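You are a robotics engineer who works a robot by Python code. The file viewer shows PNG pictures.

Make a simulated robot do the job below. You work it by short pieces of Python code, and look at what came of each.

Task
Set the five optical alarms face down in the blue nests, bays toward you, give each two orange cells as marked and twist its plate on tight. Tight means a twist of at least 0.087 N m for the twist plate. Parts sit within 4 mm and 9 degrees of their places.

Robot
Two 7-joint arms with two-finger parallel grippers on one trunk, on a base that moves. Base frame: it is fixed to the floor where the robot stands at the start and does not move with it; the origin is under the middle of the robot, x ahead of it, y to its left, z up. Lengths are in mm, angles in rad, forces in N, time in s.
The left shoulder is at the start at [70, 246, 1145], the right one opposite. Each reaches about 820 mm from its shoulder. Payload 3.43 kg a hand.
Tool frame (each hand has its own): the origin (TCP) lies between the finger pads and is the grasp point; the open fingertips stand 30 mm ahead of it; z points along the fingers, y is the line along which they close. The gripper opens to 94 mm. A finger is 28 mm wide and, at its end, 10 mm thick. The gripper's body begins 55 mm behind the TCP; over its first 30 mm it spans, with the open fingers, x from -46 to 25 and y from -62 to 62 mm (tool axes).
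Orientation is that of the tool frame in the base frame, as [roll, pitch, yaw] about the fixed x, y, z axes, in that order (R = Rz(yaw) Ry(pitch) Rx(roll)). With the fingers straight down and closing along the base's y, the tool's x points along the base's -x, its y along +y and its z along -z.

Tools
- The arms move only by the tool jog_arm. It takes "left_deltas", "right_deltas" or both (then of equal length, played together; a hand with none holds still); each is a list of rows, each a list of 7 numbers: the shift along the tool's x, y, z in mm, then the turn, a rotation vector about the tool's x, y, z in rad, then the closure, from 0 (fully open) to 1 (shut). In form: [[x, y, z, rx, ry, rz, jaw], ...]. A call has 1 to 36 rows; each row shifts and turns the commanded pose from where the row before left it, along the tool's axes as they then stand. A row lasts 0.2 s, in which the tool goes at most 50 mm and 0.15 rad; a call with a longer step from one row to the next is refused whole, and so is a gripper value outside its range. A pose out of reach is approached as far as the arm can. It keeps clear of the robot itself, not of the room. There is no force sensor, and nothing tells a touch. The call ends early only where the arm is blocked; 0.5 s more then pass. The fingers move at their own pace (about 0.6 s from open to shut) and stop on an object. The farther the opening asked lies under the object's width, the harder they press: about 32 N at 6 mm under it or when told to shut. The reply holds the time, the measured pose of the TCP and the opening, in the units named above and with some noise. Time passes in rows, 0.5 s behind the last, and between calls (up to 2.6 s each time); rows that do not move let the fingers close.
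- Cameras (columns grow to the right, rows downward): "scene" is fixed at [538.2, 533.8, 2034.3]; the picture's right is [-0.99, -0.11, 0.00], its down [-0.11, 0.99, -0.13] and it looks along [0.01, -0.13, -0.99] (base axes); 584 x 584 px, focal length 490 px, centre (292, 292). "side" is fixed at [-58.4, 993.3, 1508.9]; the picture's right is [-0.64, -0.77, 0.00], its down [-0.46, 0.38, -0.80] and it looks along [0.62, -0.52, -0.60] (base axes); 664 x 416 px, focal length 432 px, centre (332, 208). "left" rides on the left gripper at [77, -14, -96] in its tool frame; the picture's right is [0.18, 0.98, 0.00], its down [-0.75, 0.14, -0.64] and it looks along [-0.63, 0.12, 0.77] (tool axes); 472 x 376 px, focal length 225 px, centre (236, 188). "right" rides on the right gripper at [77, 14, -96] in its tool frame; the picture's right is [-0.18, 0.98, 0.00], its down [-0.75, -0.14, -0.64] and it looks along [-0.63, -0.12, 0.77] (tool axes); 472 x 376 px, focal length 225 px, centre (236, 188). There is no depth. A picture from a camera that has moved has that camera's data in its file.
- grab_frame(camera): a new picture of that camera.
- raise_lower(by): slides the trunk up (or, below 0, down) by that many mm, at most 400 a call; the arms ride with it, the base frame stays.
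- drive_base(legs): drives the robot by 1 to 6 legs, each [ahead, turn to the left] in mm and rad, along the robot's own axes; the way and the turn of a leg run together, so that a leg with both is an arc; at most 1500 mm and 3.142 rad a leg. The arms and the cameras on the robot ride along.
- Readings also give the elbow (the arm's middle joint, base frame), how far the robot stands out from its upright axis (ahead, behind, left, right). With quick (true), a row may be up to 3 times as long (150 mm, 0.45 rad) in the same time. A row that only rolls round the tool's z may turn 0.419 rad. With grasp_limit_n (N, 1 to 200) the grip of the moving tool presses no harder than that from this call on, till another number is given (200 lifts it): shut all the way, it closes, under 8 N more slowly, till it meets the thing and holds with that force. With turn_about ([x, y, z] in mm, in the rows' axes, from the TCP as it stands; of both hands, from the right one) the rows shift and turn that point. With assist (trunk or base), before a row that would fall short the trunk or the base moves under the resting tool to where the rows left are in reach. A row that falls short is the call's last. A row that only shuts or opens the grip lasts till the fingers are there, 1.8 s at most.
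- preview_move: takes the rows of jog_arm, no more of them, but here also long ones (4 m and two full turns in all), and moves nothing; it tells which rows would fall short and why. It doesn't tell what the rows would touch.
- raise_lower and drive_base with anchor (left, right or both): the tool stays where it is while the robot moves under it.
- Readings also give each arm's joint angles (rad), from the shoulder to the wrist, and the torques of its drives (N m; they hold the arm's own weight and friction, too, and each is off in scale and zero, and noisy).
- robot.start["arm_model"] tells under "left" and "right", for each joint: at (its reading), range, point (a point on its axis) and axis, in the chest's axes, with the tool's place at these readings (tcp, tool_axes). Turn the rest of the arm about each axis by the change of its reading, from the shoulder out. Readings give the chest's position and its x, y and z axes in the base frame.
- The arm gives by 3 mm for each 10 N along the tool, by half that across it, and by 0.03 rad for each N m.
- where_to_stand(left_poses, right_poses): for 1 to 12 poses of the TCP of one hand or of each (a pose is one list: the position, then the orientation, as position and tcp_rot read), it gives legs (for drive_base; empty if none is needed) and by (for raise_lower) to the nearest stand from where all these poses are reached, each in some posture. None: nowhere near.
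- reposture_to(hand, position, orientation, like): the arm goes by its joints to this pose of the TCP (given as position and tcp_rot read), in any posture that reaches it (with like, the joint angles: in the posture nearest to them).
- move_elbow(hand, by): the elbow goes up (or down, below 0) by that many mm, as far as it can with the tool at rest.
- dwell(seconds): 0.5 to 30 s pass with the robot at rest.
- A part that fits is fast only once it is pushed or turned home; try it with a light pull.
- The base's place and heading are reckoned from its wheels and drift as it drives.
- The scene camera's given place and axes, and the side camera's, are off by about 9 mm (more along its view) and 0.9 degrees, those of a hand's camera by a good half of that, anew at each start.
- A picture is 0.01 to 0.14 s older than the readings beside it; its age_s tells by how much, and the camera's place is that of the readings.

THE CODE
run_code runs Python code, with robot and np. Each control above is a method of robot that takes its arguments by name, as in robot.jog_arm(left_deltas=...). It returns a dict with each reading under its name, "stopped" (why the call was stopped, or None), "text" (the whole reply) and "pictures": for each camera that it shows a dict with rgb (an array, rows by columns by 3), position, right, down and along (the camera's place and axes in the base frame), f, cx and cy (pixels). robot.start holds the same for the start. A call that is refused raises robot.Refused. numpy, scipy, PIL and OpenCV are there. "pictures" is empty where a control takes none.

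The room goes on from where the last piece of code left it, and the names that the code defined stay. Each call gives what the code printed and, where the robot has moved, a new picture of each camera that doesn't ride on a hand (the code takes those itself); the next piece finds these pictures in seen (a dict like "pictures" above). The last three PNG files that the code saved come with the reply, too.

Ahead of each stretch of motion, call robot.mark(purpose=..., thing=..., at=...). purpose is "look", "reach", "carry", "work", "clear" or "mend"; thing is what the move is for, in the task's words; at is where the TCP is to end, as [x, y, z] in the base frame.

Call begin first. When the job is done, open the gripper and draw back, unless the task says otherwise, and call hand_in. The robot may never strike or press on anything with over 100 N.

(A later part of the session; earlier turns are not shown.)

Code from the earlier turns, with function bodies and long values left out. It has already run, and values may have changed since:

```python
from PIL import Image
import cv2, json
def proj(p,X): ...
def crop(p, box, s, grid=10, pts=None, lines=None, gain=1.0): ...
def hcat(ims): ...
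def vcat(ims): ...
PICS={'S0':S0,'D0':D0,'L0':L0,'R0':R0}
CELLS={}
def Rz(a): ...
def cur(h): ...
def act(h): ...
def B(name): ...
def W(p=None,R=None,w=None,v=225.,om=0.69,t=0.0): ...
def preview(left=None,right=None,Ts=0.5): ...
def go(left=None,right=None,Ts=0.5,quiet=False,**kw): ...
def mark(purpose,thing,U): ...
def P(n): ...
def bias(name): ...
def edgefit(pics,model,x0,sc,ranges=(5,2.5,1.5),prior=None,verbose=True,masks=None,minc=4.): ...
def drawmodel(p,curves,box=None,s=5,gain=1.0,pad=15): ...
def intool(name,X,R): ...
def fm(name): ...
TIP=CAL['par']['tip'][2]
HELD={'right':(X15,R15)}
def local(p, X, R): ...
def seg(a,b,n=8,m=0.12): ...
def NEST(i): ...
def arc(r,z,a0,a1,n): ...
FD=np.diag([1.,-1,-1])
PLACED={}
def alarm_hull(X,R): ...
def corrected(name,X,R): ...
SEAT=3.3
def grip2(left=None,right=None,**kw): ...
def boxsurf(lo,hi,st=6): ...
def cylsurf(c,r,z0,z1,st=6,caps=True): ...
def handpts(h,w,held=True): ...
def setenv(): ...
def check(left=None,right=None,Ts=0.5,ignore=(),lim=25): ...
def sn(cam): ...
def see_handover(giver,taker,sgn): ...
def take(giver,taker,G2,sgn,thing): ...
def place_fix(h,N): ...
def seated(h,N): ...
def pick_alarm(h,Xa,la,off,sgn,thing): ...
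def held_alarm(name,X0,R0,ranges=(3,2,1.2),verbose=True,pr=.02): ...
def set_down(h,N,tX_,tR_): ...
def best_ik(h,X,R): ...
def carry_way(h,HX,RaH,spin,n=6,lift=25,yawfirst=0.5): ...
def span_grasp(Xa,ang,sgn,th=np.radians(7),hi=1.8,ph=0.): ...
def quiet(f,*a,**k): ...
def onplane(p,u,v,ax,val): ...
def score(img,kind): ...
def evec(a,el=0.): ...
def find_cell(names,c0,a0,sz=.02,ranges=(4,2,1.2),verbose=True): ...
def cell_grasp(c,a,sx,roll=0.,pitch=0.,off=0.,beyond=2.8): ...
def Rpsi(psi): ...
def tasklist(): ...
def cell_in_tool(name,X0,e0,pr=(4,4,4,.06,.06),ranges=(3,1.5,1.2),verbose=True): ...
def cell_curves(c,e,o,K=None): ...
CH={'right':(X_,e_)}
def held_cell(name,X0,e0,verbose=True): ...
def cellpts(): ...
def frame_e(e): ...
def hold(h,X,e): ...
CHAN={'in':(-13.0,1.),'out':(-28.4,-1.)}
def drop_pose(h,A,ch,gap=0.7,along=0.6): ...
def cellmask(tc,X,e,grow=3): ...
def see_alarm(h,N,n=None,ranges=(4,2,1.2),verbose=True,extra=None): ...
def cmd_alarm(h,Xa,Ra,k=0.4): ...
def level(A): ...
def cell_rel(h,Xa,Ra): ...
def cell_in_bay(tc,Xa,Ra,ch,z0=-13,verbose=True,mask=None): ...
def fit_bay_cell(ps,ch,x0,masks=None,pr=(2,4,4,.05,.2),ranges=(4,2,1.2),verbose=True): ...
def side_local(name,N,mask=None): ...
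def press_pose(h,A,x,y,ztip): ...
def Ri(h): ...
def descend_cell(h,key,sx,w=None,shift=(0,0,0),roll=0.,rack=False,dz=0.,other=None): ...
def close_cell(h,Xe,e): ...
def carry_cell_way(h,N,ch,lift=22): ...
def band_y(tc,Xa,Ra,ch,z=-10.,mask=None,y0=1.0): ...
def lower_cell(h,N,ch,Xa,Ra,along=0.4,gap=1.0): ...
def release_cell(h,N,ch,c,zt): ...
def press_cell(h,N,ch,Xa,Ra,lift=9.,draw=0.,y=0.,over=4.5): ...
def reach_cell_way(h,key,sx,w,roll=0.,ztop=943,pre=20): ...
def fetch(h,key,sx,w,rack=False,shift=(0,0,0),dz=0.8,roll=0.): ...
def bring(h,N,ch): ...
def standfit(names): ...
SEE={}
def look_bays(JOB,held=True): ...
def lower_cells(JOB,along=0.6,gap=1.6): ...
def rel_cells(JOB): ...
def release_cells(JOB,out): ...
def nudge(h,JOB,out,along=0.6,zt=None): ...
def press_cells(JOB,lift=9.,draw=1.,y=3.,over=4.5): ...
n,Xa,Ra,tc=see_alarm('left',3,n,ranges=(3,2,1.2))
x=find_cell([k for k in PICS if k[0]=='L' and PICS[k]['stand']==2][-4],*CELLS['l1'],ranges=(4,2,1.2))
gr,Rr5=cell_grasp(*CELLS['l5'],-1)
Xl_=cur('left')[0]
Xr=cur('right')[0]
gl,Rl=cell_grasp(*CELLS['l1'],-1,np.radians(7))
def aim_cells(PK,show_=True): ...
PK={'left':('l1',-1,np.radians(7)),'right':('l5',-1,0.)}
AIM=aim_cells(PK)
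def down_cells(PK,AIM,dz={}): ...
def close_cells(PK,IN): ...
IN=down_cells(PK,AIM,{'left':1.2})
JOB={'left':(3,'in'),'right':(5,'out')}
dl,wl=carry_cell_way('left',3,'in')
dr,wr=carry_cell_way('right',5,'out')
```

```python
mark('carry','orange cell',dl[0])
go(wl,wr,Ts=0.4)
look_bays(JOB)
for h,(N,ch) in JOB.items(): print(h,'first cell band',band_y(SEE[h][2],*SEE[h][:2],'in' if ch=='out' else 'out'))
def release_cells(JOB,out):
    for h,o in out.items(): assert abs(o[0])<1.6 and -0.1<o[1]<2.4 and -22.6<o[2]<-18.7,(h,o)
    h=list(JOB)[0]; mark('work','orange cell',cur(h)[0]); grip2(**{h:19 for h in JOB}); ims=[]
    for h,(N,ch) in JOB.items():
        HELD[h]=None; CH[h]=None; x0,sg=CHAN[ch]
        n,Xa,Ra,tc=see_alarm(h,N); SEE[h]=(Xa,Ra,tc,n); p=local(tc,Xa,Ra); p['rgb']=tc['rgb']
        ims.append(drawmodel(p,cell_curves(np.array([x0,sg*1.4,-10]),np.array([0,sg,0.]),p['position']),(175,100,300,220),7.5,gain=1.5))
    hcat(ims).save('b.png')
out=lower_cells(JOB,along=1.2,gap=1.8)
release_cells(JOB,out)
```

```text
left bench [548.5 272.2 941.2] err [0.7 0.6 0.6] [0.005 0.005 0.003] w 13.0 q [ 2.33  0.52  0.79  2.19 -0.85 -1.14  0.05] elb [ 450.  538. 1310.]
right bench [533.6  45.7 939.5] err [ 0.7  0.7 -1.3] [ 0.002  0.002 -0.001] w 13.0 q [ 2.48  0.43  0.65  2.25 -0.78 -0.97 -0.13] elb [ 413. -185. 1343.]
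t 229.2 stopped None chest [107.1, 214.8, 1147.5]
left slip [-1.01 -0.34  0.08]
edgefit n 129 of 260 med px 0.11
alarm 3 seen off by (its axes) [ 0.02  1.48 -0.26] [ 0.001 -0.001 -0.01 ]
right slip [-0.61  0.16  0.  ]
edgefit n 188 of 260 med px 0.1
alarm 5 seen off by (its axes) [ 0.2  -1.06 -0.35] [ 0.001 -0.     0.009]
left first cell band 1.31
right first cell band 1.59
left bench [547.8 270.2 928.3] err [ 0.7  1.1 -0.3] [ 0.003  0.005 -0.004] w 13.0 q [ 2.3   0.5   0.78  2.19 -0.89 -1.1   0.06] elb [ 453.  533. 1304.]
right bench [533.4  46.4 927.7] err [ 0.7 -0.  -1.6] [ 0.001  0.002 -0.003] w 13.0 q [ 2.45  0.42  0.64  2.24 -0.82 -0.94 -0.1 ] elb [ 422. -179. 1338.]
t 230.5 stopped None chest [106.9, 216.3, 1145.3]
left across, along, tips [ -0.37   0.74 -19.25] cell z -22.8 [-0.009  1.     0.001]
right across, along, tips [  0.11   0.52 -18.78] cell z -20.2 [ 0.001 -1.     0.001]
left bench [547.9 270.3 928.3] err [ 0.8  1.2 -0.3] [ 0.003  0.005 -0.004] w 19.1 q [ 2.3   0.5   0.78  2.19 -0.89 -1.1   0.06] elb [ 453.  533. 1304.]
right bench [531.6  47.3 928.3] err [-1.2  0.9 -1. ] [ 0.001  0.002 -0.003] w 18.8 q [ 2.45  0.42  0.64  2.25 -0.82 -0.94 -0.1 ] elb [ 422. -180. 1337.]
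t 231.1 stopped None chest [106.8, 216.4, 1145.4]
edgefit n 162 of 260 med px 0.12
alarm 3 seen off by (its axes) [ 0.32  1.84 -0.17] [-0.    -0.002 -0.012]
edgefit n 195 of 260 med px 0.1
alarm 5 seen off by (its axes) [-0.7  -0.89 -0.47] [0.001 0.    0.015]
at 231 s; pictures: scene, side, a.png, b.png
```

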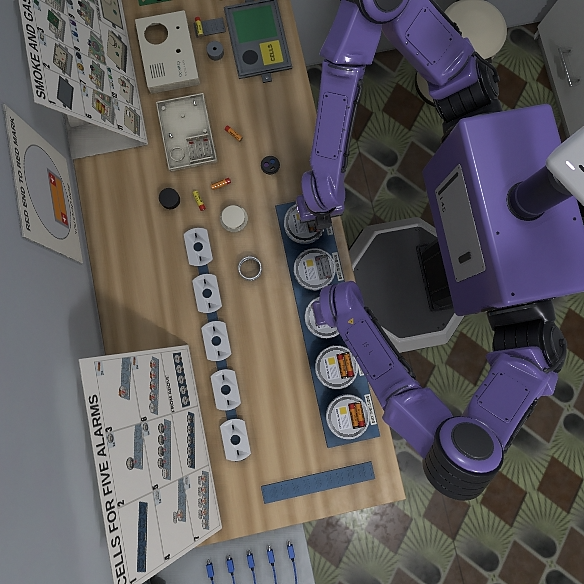

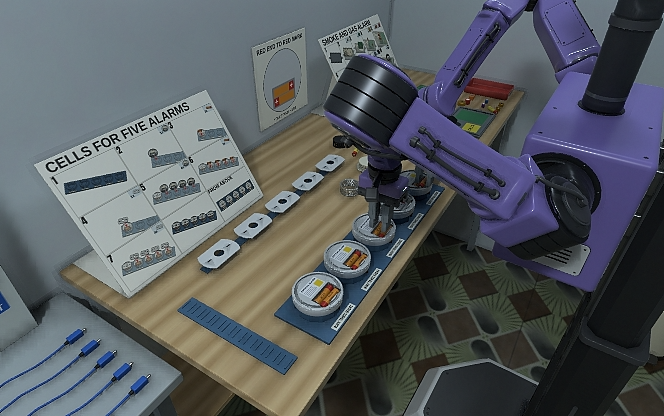

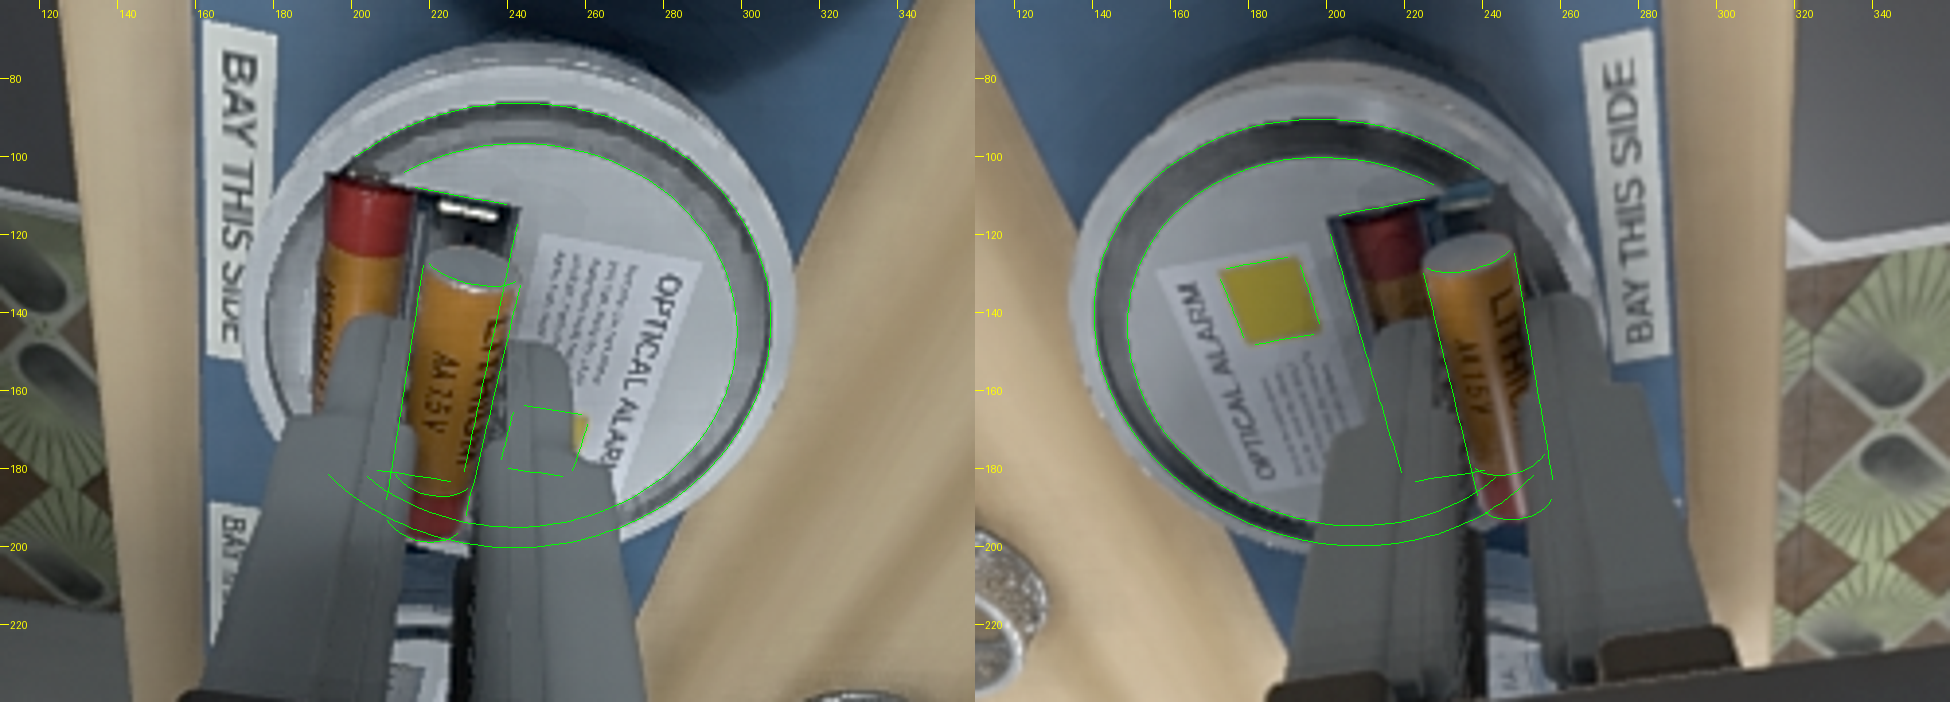

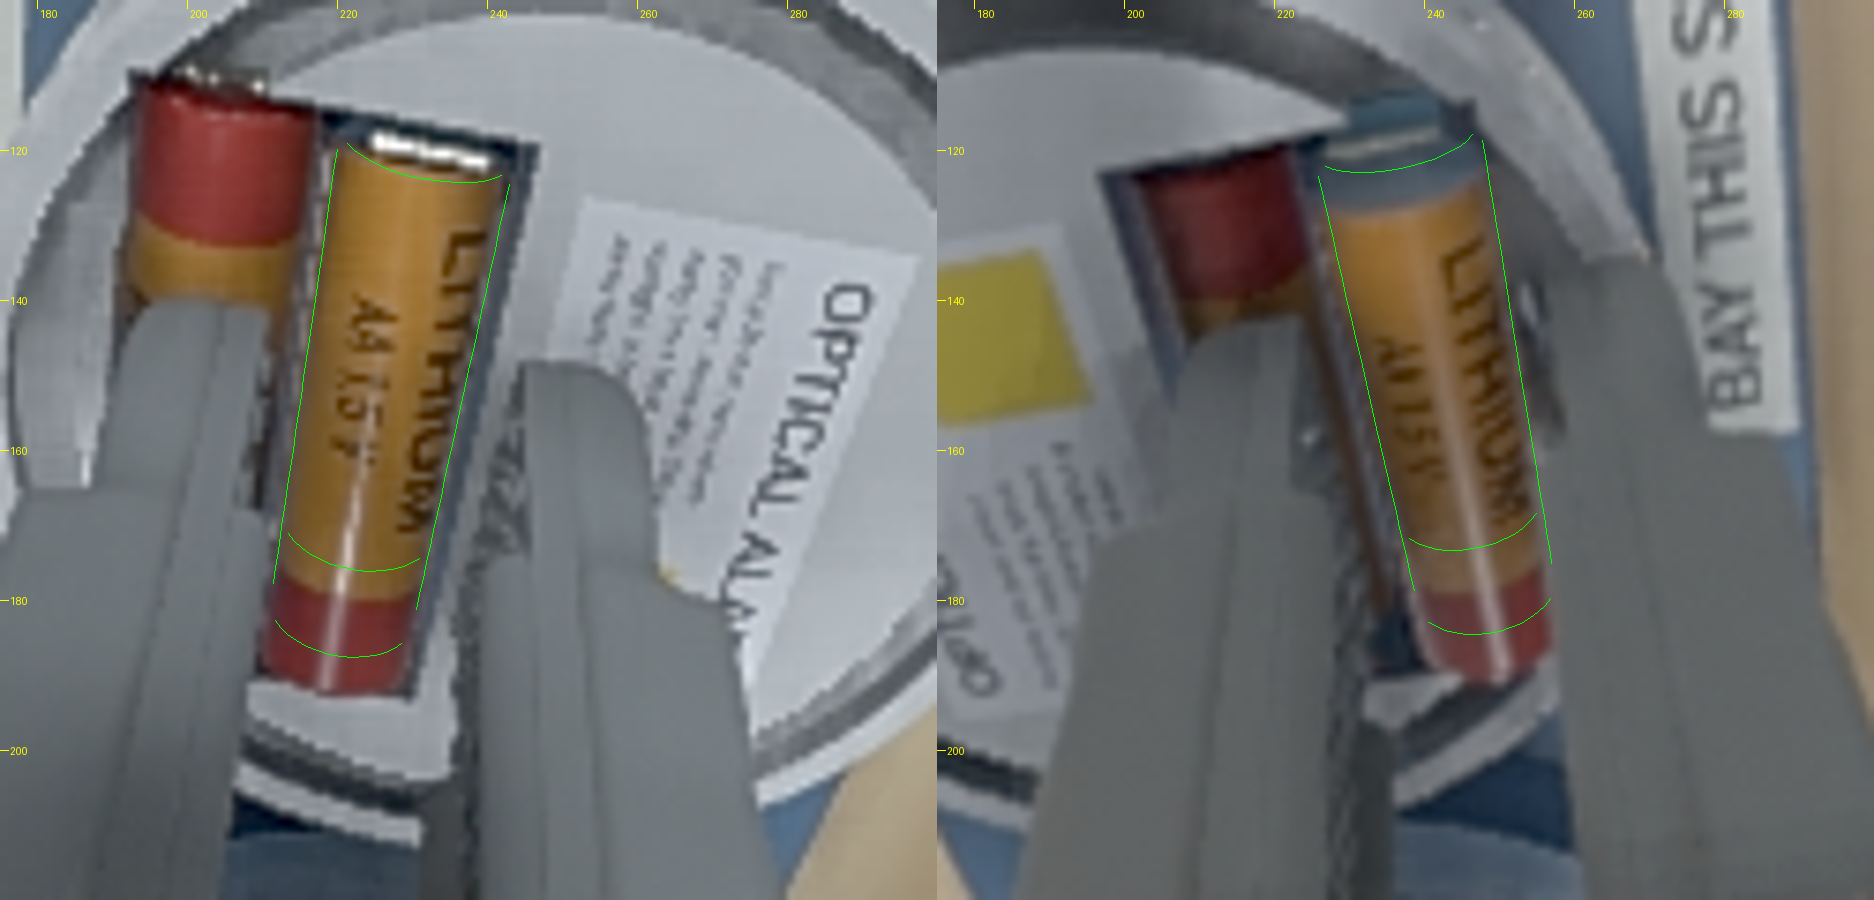

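```python
PLACED[3]=(NEST(3)+[-1.0,-3.0,SEAT+.9],FD@Rz(-.01)); PLACED[5]=(NEST(5)+[-1.2,0.2,SEAT+1.2],FD@Rz(.012)); setenv()
T=press_cells(JOB,lift=9.5,draw=2.2,y=2)
```

```text
left bench [542.7 273.1 926.7] err [-1.2  0.7  3.4] [-0.001 -0.002  0.001] w 0.0 q [ 2.3   0.51  0.77  2.21 -0.91 -1.09  0.09] elb [ 454.  538. 1308.]
right bench [536.3  46.6 925.6] err [-0.4  0.4  1.6] [ 0.003 -0.003  0.002] w 0.0 q [ 2.44  0.41  0.64  2.23 -0.82 -0.93 -0.11] elb [ 423. -179. 1338.]
t 233.1 stopped None chest [107.6, 215.8, 1145.6]
edgefit n 155 of 260 med px 0.11
alarm 3 seen off by (its axes) [-1.6  -1.55 -0.01] [ 0.001 -0.001  0.003]
left tips in alarm frame [-15.82   1.86 -17.24]
edgefit n 196 of 260 med px 0.1
alarm 5 seen off by (its axes) [-0.91  0.55  0.21] [ 0.001 -0.001 -0.002]
right tips in alarm frame [-23.2   -0.99 -17.04]
at 233 s; pictures: scene, side, b.png
```

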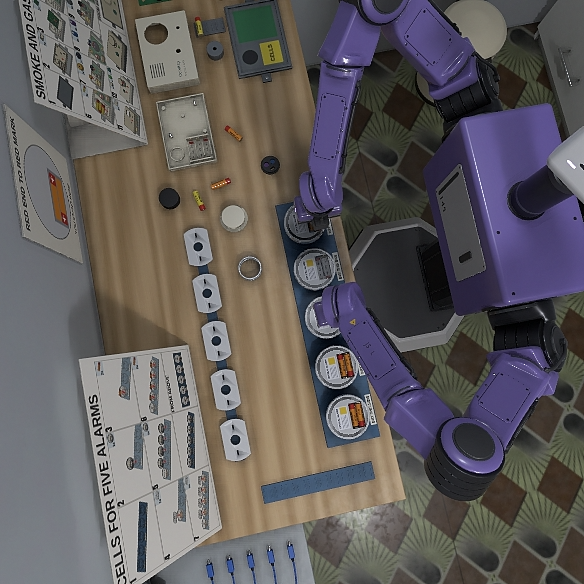

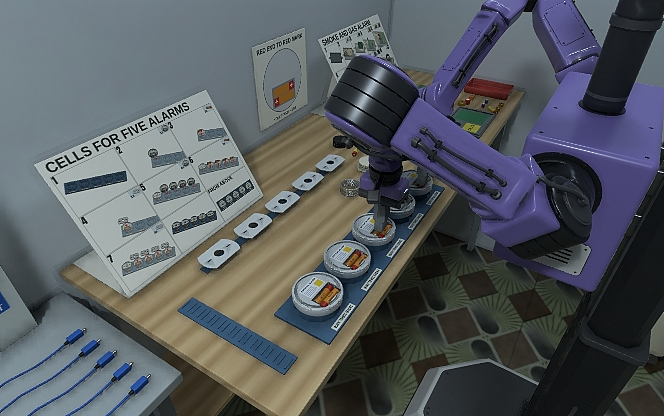

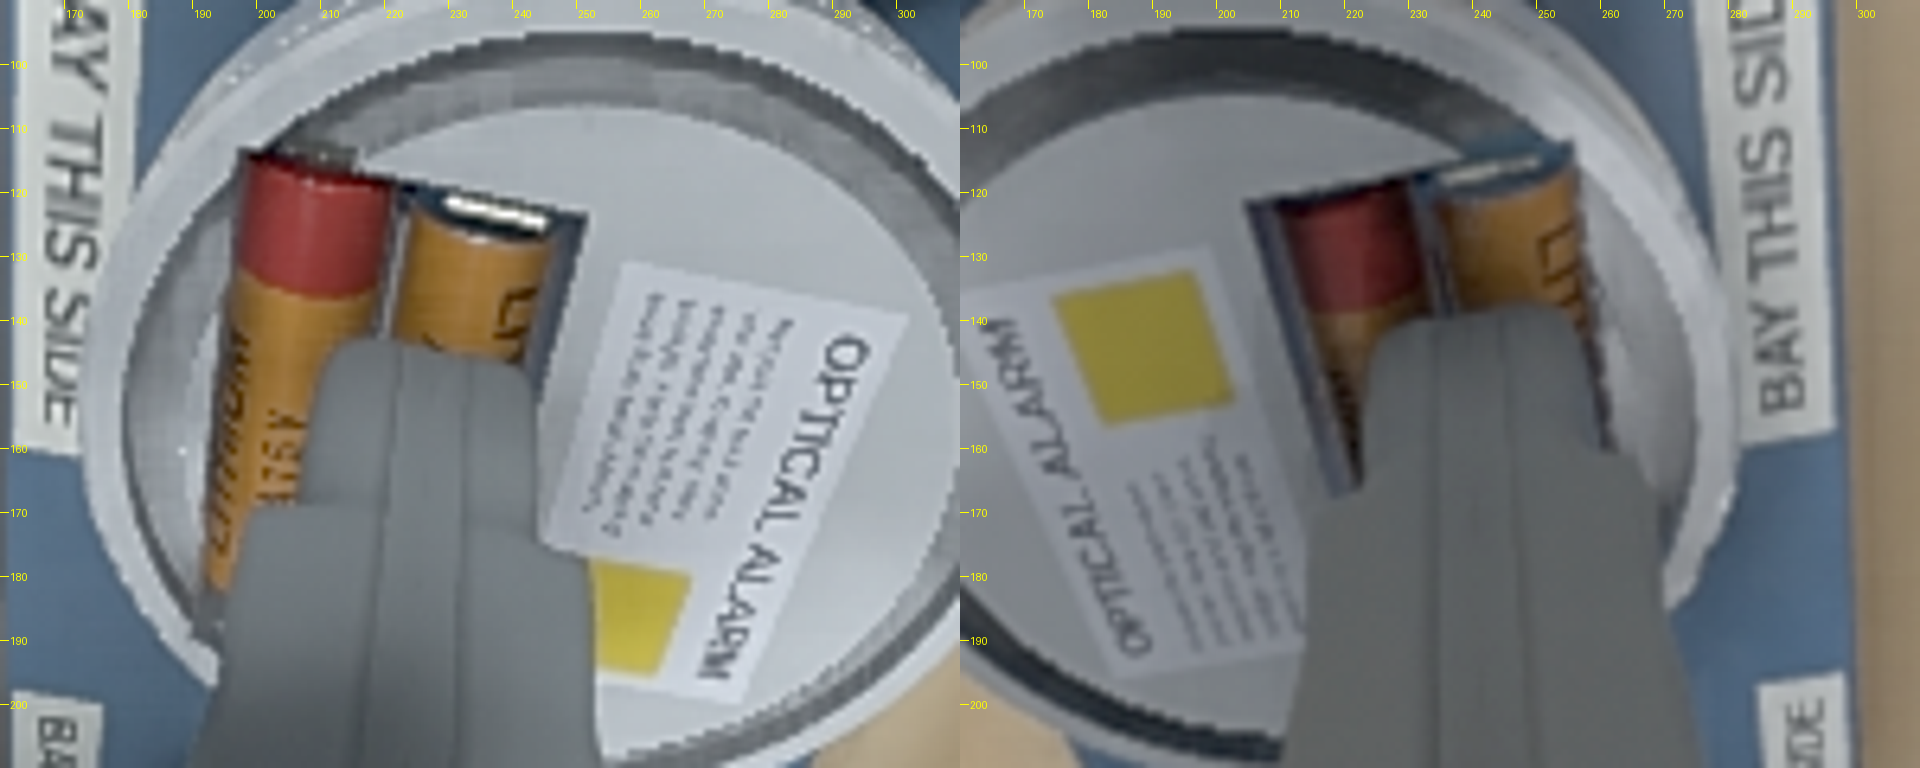

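```python
PLACED[3]=(NEST(3)+[-2.3,-1.6,SEAT+.9],FD@Rz(-.007)); PLACED[5]=(NEST(5)+[-1.8,-.3,SEAT+1.1],FD@Rz(.01)); setenv()
cand=[]
for k in PICS:
    if k[0] not in 'LR': continue
    p=B(k)
    for i in range(1,6):
        X=P(f'H{i}'); d=X-p['position']
        if d@p['along']<60: continue
        q=proj(p,X+np.array([[30,50,0],[-30,50,0],[30,-50,0],[-30,-50,0],[0,0,0]]))
        if (q>2).all() and (q[:,0]<470).all() and (q[:,1]<374).all():
            m=fm(k); 
            if (m[q[:,1].astype(int),q[:,0].astype(int)]>0).sum()<=1: cand.append((int(np.linalg.norm(d)),k,i,int(np.degrees(np.arcsin(-d[2]/np.linalg.norm(d))))))
cand.sort(); print(cand[:60])
```

```text
[(212, 'R87', 4, 55), (262, 'L4', 2, 38), (263, 'L4', 1, 38), (265, 'L8', 2, 37), (275, 'L2', 1, 40), (339, 'L60', 2, 38), (339, 'L61', 2, 38), (340, 'L129', 1, 32), (359, 'L59', 2, 35), (359, 'L70', 2, 30), (359, 'L71', 2, 30), (360, 'R16', 3, 34), (365, 'L19', 5, 34), (376, 'L69', 2, 29), (397, 'L60', 3, 31), (398, 'L61', 3, 31), (406, 'L70', 3, 27), (407, 'L71', 3, 26), (421, 'L59', 3, 29), (427, 'L69', 3, 25), (456, 'R12', 2, 18), (473, 'L48', 3, 19), (475, 'R1', 3, 48), (476, 'L60', 4, 26), (476, 'R1', 4, 48), (477, 'L61', 4, 26), (477, 'L70', 4, 22), (478, 'L71', 4, 22), (500, 'L69', 4, 21), (502, 'L59', 4, 24), (522, 'R16', 1, 23), (542, 'R17', 1, 16), (542, 'R19', 1, 16), (550, 'L48', 4, 16), (550, 'R1', 1, 40), (553, 'R12', 1, 15), (563, 'L70', 5, 19), (563, 'L71', 5, 19), (568, 'L60', 5, 21), (568, 'L61', 5, 21), (581, 'L0', 3, 44), (586, 'L69', 5, 18), (595, 'L59', 5, 20), (600, 'L1', 3, 42), (603, 'L0', 4, 42), (645, 'L0', 5, 39)]
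at 233 s; pictures: none, as the robot has not moved
```

```python
ims=[]
for k,i in[('R87',4),('L4',2),('L129',1),('R12',2),('L48',3),('L69',2)]:
    p=B(k); X=P(f'H{i}'); q=proj(p,X+np.array([[32,52,0],[-32,52,-14],[32,-52,0],[-32,-52,-14]])); lo=q.min(0)-8; hi=q.max(0)+8; s=min(640/(hi-lo)[0],560/(hi-lo)[1])
    ims.append(crop(p,(*lo,*hi),s,10,gain=1.0))
vcat([hcat(ims[:3]),hcat(ims[3:])]).save('a.png')
# the sheet, rectified
def rectify(names,O,ex,ey,Wd,Hh,s):
    gx,gy=np.meshgrid(np.arange(0,Wd,1/s),np.arange(0,Hh,1/s)); X=O+gx[...,None]*ex+gy[...,None]*ey; out=[]
    for k in names:
        p=B(k); q=proj(p,X.reshape(-1,3)).reshape(*gx.shape,2).astype(np.float32)
        out.append(Image.fromarray(cv2.remap(p['rgb'],q[...,0]-.5,q[...,1]-.5,cv2.INTER_CUBIC)))
    return out
ey=np.array([-152,0,-264.]); ey/=np.linalg.norm(ey)
best=[]
for k in PICS:
    p=B(k); X=np.array([925,560,917.]); d=X-p['position']
    if d@p['along']<60: continue
    q=proj(p,X)
    if 30<q[0]<p['rgb'].shape[1]-30 and 30<q[1]<p['rgb'].shape[0]-30 and (k[0] not in 'LR' or fm(k)[int(q[1]),int(q[0])]==0): best.append((round(np.linalg.norm(d)/p['f'],2),k))
best.sort(); print(best[:20])
hcat(rectify([best[0][1],'L129'],np.array([1039,692,1115.]),np.array([0,-1,0.]),ey,422,305,2.3)).save('b.png')
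```

```text
[(np.float64(2.31), 'D0'), (np.float64(2.31), 'D1'), (np.float64(2.31), 'D10'), (np.float64(2.31), 'D102'), (np.float64(2.31), 'D104'), (np.float64(2.31), 'D109'), (np.float64(2.31), 'D11'), (np.float64(2.31), 'D12'), (np.float64(2.31), 'D132'), (np.float64(2.31), 'D2'), (np.float64(2.31), 'D22'), (np.float64(2.31), 'D3'), (np.float64(2.31), 'D4'), (np.float64(2.31), 'D5'), (np.float64(2.31), 'D51'), (np.float64(2.31), 'D6'), (np.float64(2.31), 'D7'), (np.float64(2.31), 'D73'), (np.float64(2.31), 'D79'), (np.float64(2.31), 'D8')]
at 233 s; pictures: a.png, b.png
```

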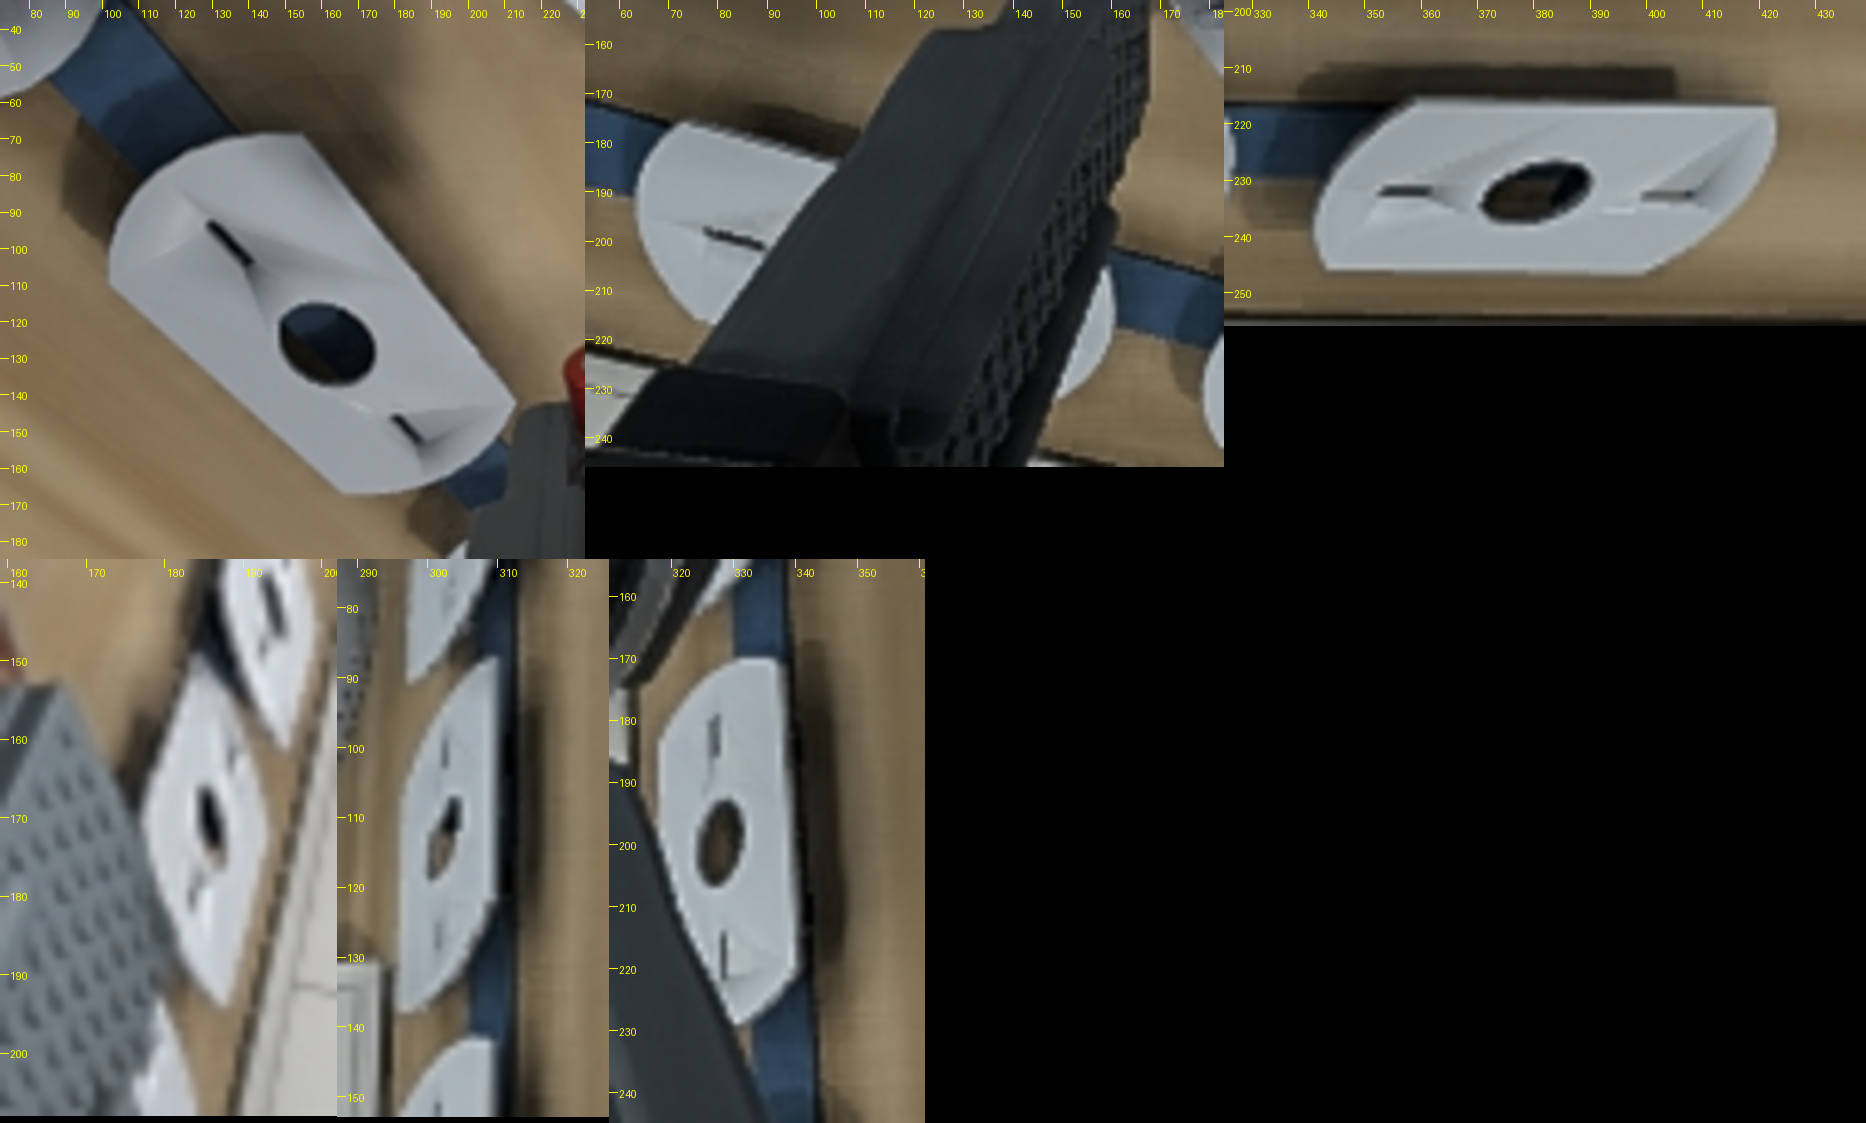

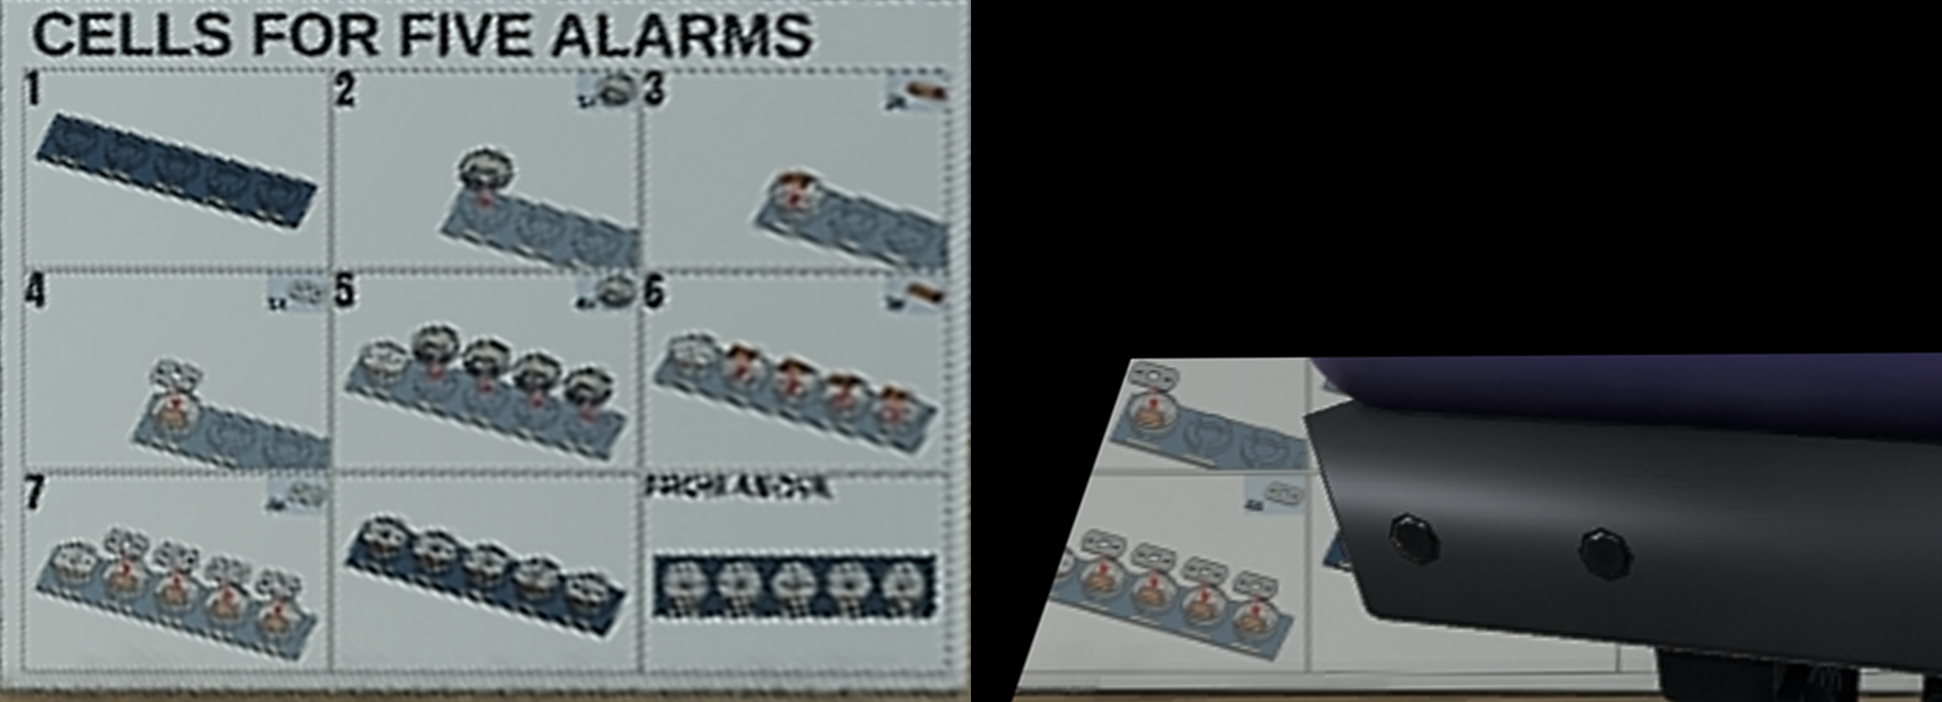

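```python
O=np.array([1039,692,1115.]); ex=np.array([0,-1,0.])
def bestviews(sx,sy,n=6):
    X=O+ex*sx+ey*sy; out=[]
    for k in PICS:
        if k[0] not in 'LR': continue
        p=B(k); d=X-p['position']
        if d@p['along']<60: continue
        q=proj(p,np.array([X,X+ex,X+ey]))
        if 5<q[0,0]<467 and 5<q[0,1]<371 and fm(k)[int(q[0,1]),int(q[0,0])]==0:
            J=(q[1:]-q[0]); out.append((round(float(np.linalg.svd(J)[1][1]),2),k))
    out.sort(reverse=True); return out[:n]
for sx in(295,345,395,210,80): print(sx,bestviews(sx,255))
names=[bestviews(395,255)[0][1],bestviews(345,255)[0][1],bestviews(345,255)[2][1],bestviews(295,255)[0][1]]
vcat([hcat(rectify(names[:2],O+ex*270+ey*220,ex,ey,150,65,6)),hcat(rectify(names[2:],O+ex*270+ey*220,ex,ey,150,65,6))]).save('a.png')
names=[k for _,k in bestviews(80,255,3)]+[bestviews(210,255)[0][1]]
vcat([hcat(rectify(names[:2],O+ex*5+ey*210,ex,ey,150,85,6)),hcat(rectify(names[2:3],O+ex*5+ey*210,ex,ey,150,85,6)+rectify(names[3:],O+ex*140+ey*210,ex,ey,150,85,6))]).save('b.png')
```

```text
295 [(0.37, 'L0'), (0.34, 'R44'), (0.32, 'R43'), (0.31, 'R19'), (0.31, 'R17'), (0.3, 'R31')]
345 [(0.41, 'R44'), (0.4, 'L48'), (0.37, 'R43'), (0.37, 'R19'), (0.37, 'R17'), (0.37, 'L0')]
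395 [(0.49, 'R16'), (0.46, 'L60'), (0.44, 'R19'), (0.44, 'R17'), (0.43, 'L59'), (0.38, 'L48')]
210 [(0.49, 'L48'), (0.41, 'L1'), (0.26, 'R44'), (0.25, 'R43'), (0.24, 'R19'), (0.24, 'R17')]
80 [(0.41, 'L1'), (0.28, 'R16'), (0.19, 'R45'), (0.19, 'R44'), (0.18, 'R43'), (0.18, 'R19')]
at 233 s; pictures: a.png, b.png
```

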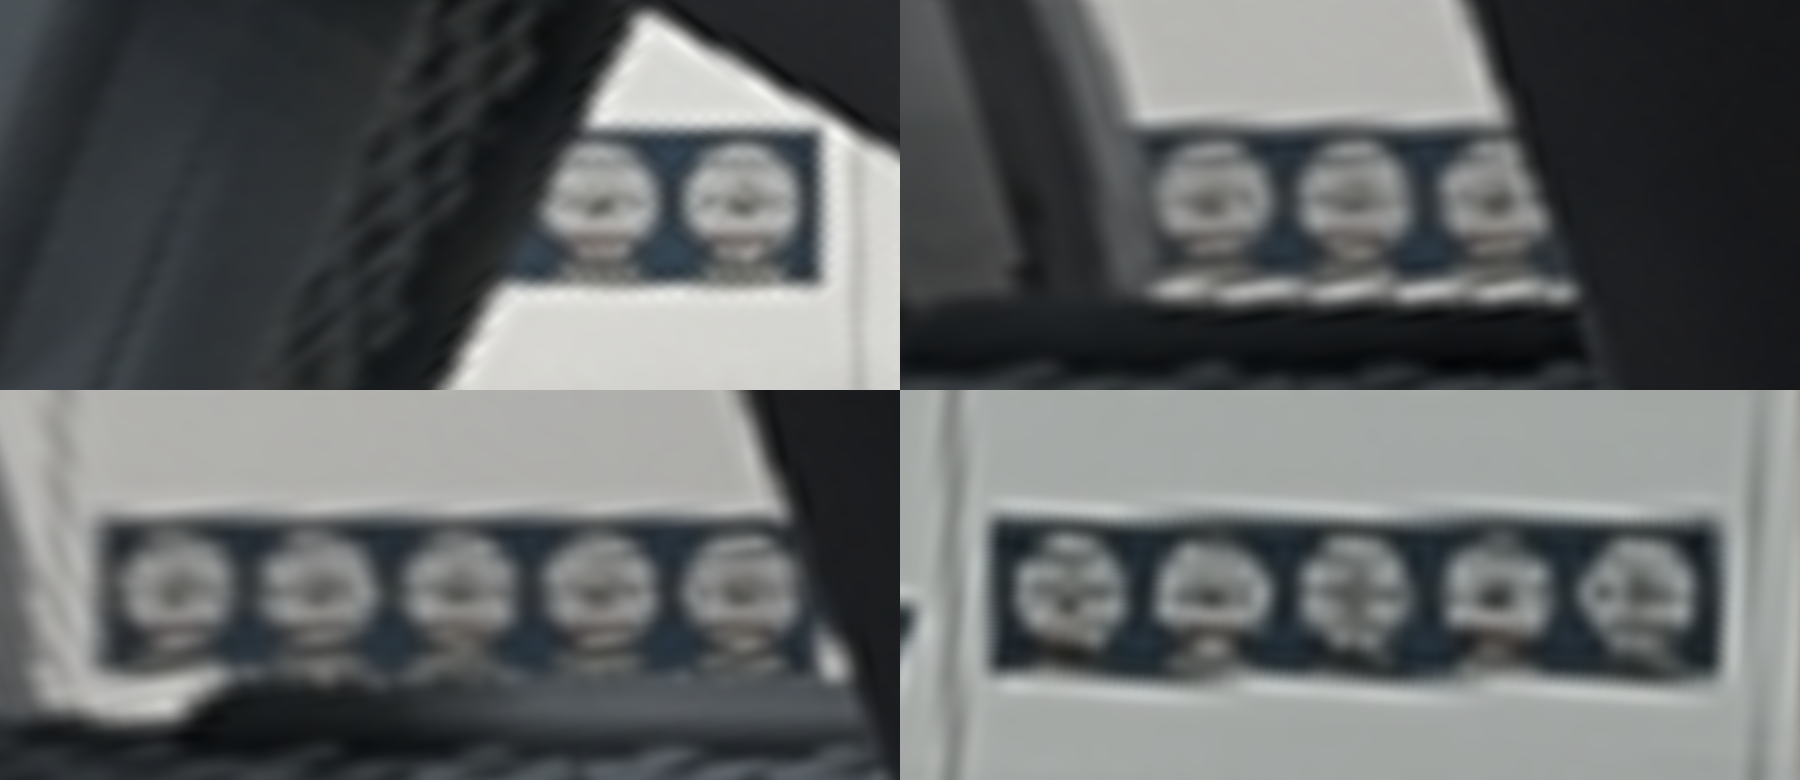

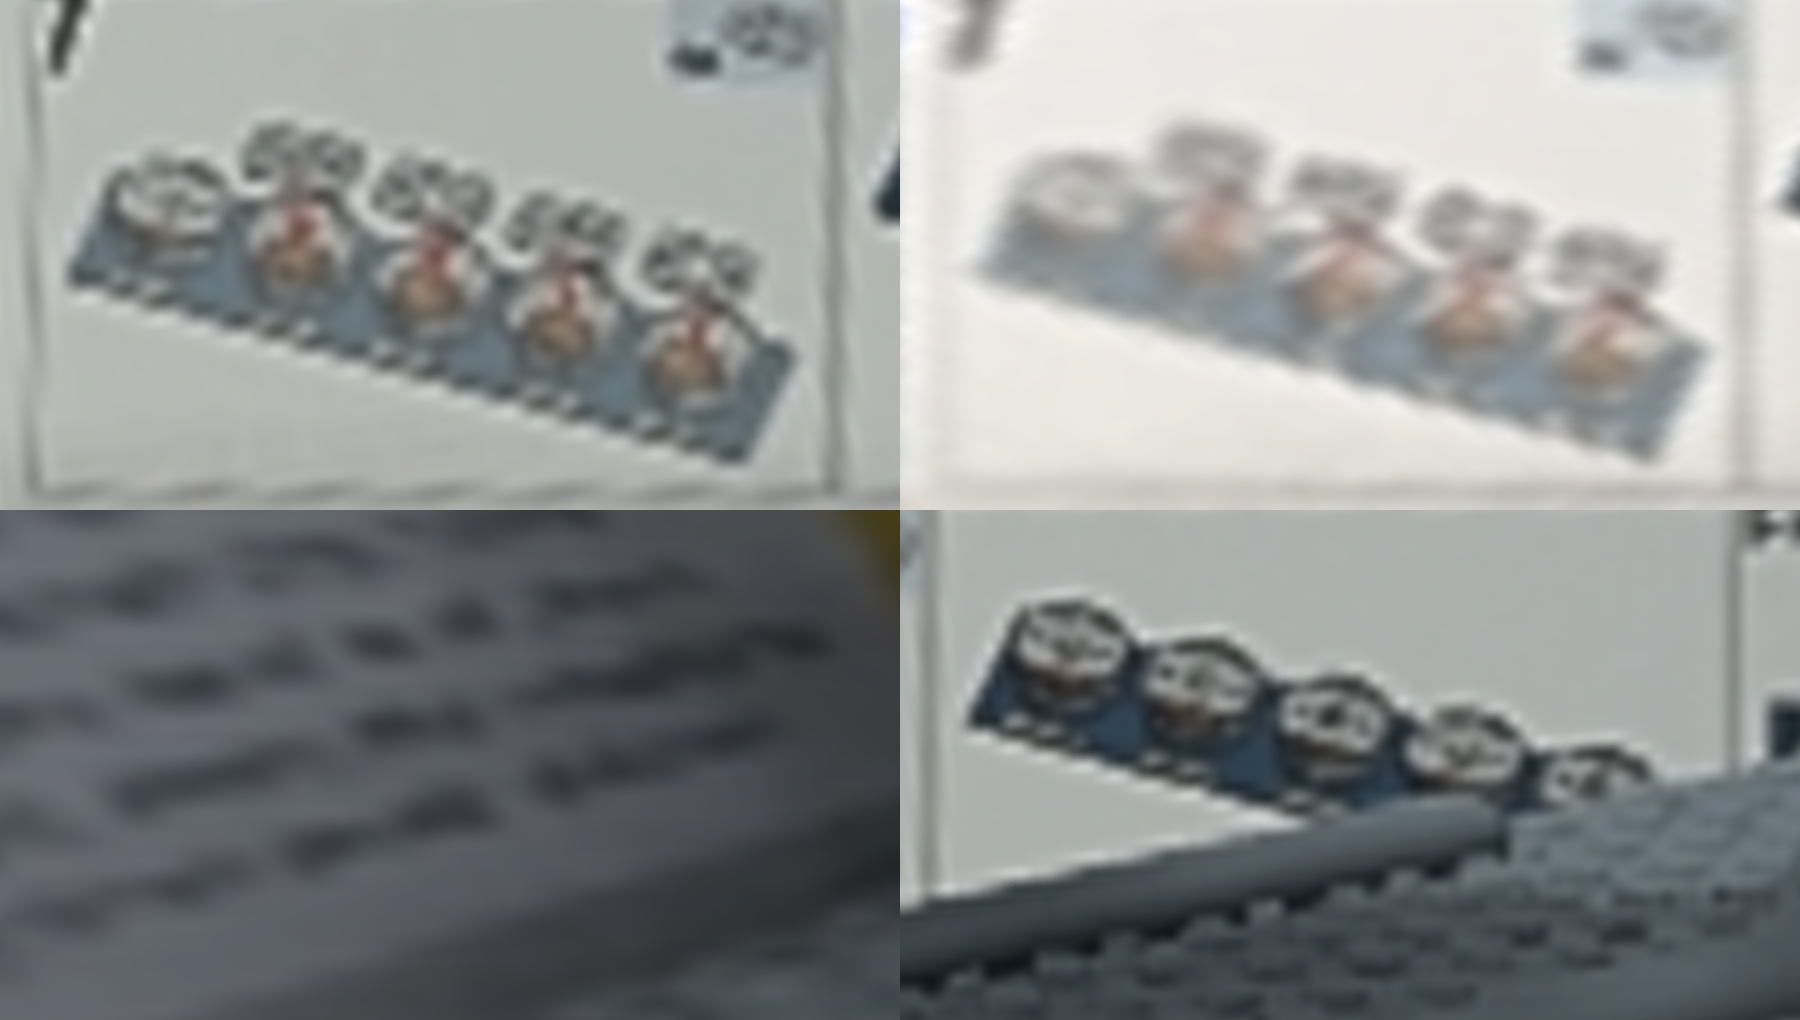

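```python
PK_=dict(R=48.,hw=28.,rh=11.)
def plate_curves(X,R,K=None):
    """origin: centre of the top face; y along the long axis"""
    K=K or PK_; Rr,hw=K['R'],K['hw']; al=np.degrees(np.arcsin(hw/Rr)); L=np.sqrt(Rr**2-hw**2); f=lambda p:X+p@R.T
    return [(f(seg([s*hw,-L,0],[s*hw,L,0],40,.04)),'rgb',0) for s in(1,-1)]+[(f(arc(Rr,0,a-al+2,a+al-2,30)),'rgb',0) for a in(90,-90)]+[(f(arc(K['rh'],0,0,360,40)),'rgb',0)]
views=[('R87',4),('L129',1),('L129',4),('L69',2),('L60',2),('R49',4)]
ps=[B(k) for k,i in views]
def model(x): return [cv+((j,),) for j,(k,i) in enumerate(views) for cv in plate_curves(np.r_[P(f'H{i}')[:2]+x[4+3*j:6+3*j],x[3]],Rz(x[6+3*j]),dict(R=x[0],hw=x[1],rh=x[2]))]
x=edgefit(ps,model,[48,28,11,865.4]+[0,0,0]*len(views),[1]*4+[1,1,.02]*len(views),masks=[fm(k) for k,i in views],ranges=(4,2,1.2),prior=np.array([5,5,5,.3]+[2,2,.1]*len(views)))
print(np.round(x[:4],2),np.round(x[4:].reshape(-1,3),3))
cs=model(x); ims=[]
for j in(0,1,3): ims.append(drawmodel(ps[j],[c for c in cs if c[3]==(j,)],None,6,pad=8))
hcat(ims).save('a.png')
PK_=dict(R=x[0],hw=x[1],rh=x[2])
```

```text
edgefit n 811 of 1080 med px 0.11
[ 46.98  28.97  11.   865.52] [[-0.853  0.369  0.001]
 [-0.208 -2.264 -0.013]
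 [-0.782 -2.531 -0.001]
 [ 1.414 -0.694 -0.005]
 [-0.204 -1.004 -0.   ]
 [-0.006 -0.111 -0.002]]
at 233 s; pictures: a.png
```

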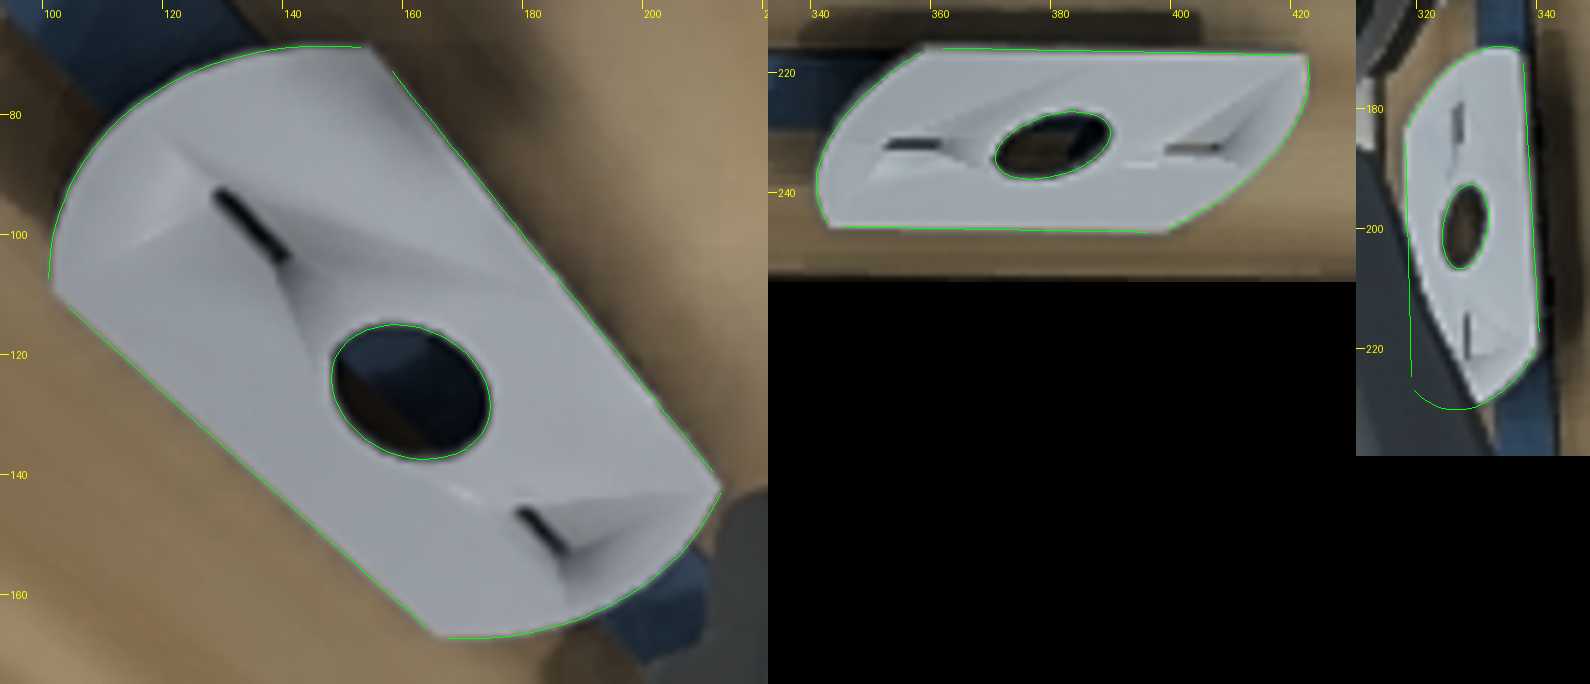

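```python
PK_=dict(R=47.,hw=29.,rh=11.)
PLATES={i:np.r_[P(f'H{i}')[:2]+[-.4,-.8],865.5] for i in range(1,6)}
def plate_grasp(X,a,psi,depth=2.2): return X+[0,0,TIP-depth],Rz(a)@Rpsi(psi)
gl,Rl=plate_grasp(PLATES[1],0,-90); CELLS['l4']=(np.array([684.4,-221,858.4]),np.radians(-52)); CELLS['l3']=(np.array([738.3,-100.4,858.4]),np.radians(-168.5))
gr,Rr4=cell_grasp(*CELLS['l4'],1)
Xl_=cur('left')[0]; Xr=cur('right')[0]
wl=[W(np.r_[Xl_[:2],943],v=60),W(np.r_[gl[:2]-[35,28],940],Rl,70,v=220),W(gl+[0,0,20],v=120)]
wr=[W(np.r_[Xr[:2],943],v=60),W(np.r_[gr[:2]+[-22,38],943],Rr4,24,v=200),W(gr+[0,0,22],v=110)]
check(wl+[W(gl)],wr+[W(gr)]); preview(wl+[W(gl)],wr+[W(gr)])
mark('reach','orange cell',gr)
go(wl,wr,Ts=0.4)
PK={'right':('l4',1,0.)}; AIM=aim_cells(PK)
def find_plate(n,X0,a0=0.,sz=.05,ranges=(4,2,1.2)):
    return edgefit([B(n)],lambda x:plate_curves(x[:3],Rz(x[3])),[*X0,a0],[1,1,1,.02],masks=[fm(n)],ranges=ranges,prior=np.array([5,5,sz,.1]))
nl=sn('left'); xp=find_plate(nl,PLATES[1],sz=2); print(xp,bias(nl))
drawmodel(B(nl),plate_curves(xp[:3],Rz(xp[3])),(130,50,340,250),6).save('b.png')
```

```text
rows 15 
  l-nest3: 0:20 
  l-placed3: 0:1 1:4 2:11 3:14 4:14 
  r-nest5: 0:21 
  r-placed5: 0:2 1:5 2:12 3:15 4:18 
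  l-placed2: 4:18 5:17 
  l-plate1: 12:15 13:5 14:5 
  r-table: 12:11 13:3 14:3 
  l-table: 13:18 14:11 
  r-basebox: 13:24 14:24 
  l-sheet1: 14:23 
  l-base1: 14:22
15 rows: every row is in reach
left bench [823.5 504.4 911.3] err [ 1.3 -1.  -1.2] [-0.    -0.001 -0.001] w 70.2 q [ 1.82  0.54  0.82  0.88 -0.55 -1.49 -0.95] elb [ 497.  541. 1189.]
right bench [ 683.6 -220.   905. ] err [-0.8  1.  -1.8] [-0.005  0.003 -0.001] w 23.6 q [ 2.2   0.94  0.56  1.6  -0.82 -1.32 -1.5 ] elb [ 389. -300. 1236.]
t 236.6 stopped None chest [108.2, 215.8, 1146.2]
edgefit n 73 of 90 med px 0.22
right found [-2.3 -1.6 -0. ] 1.1 move [ -1.9  -2.1 -21.7]
edgefit n 182 of 180 med px 0.24
[821.41860303 502.55806141 865.03319933   0.00075485] [ 1.97495519 -1.25497344 -1.09748722]
at 237 s; pictures: scene, side, a.png, b.png
```

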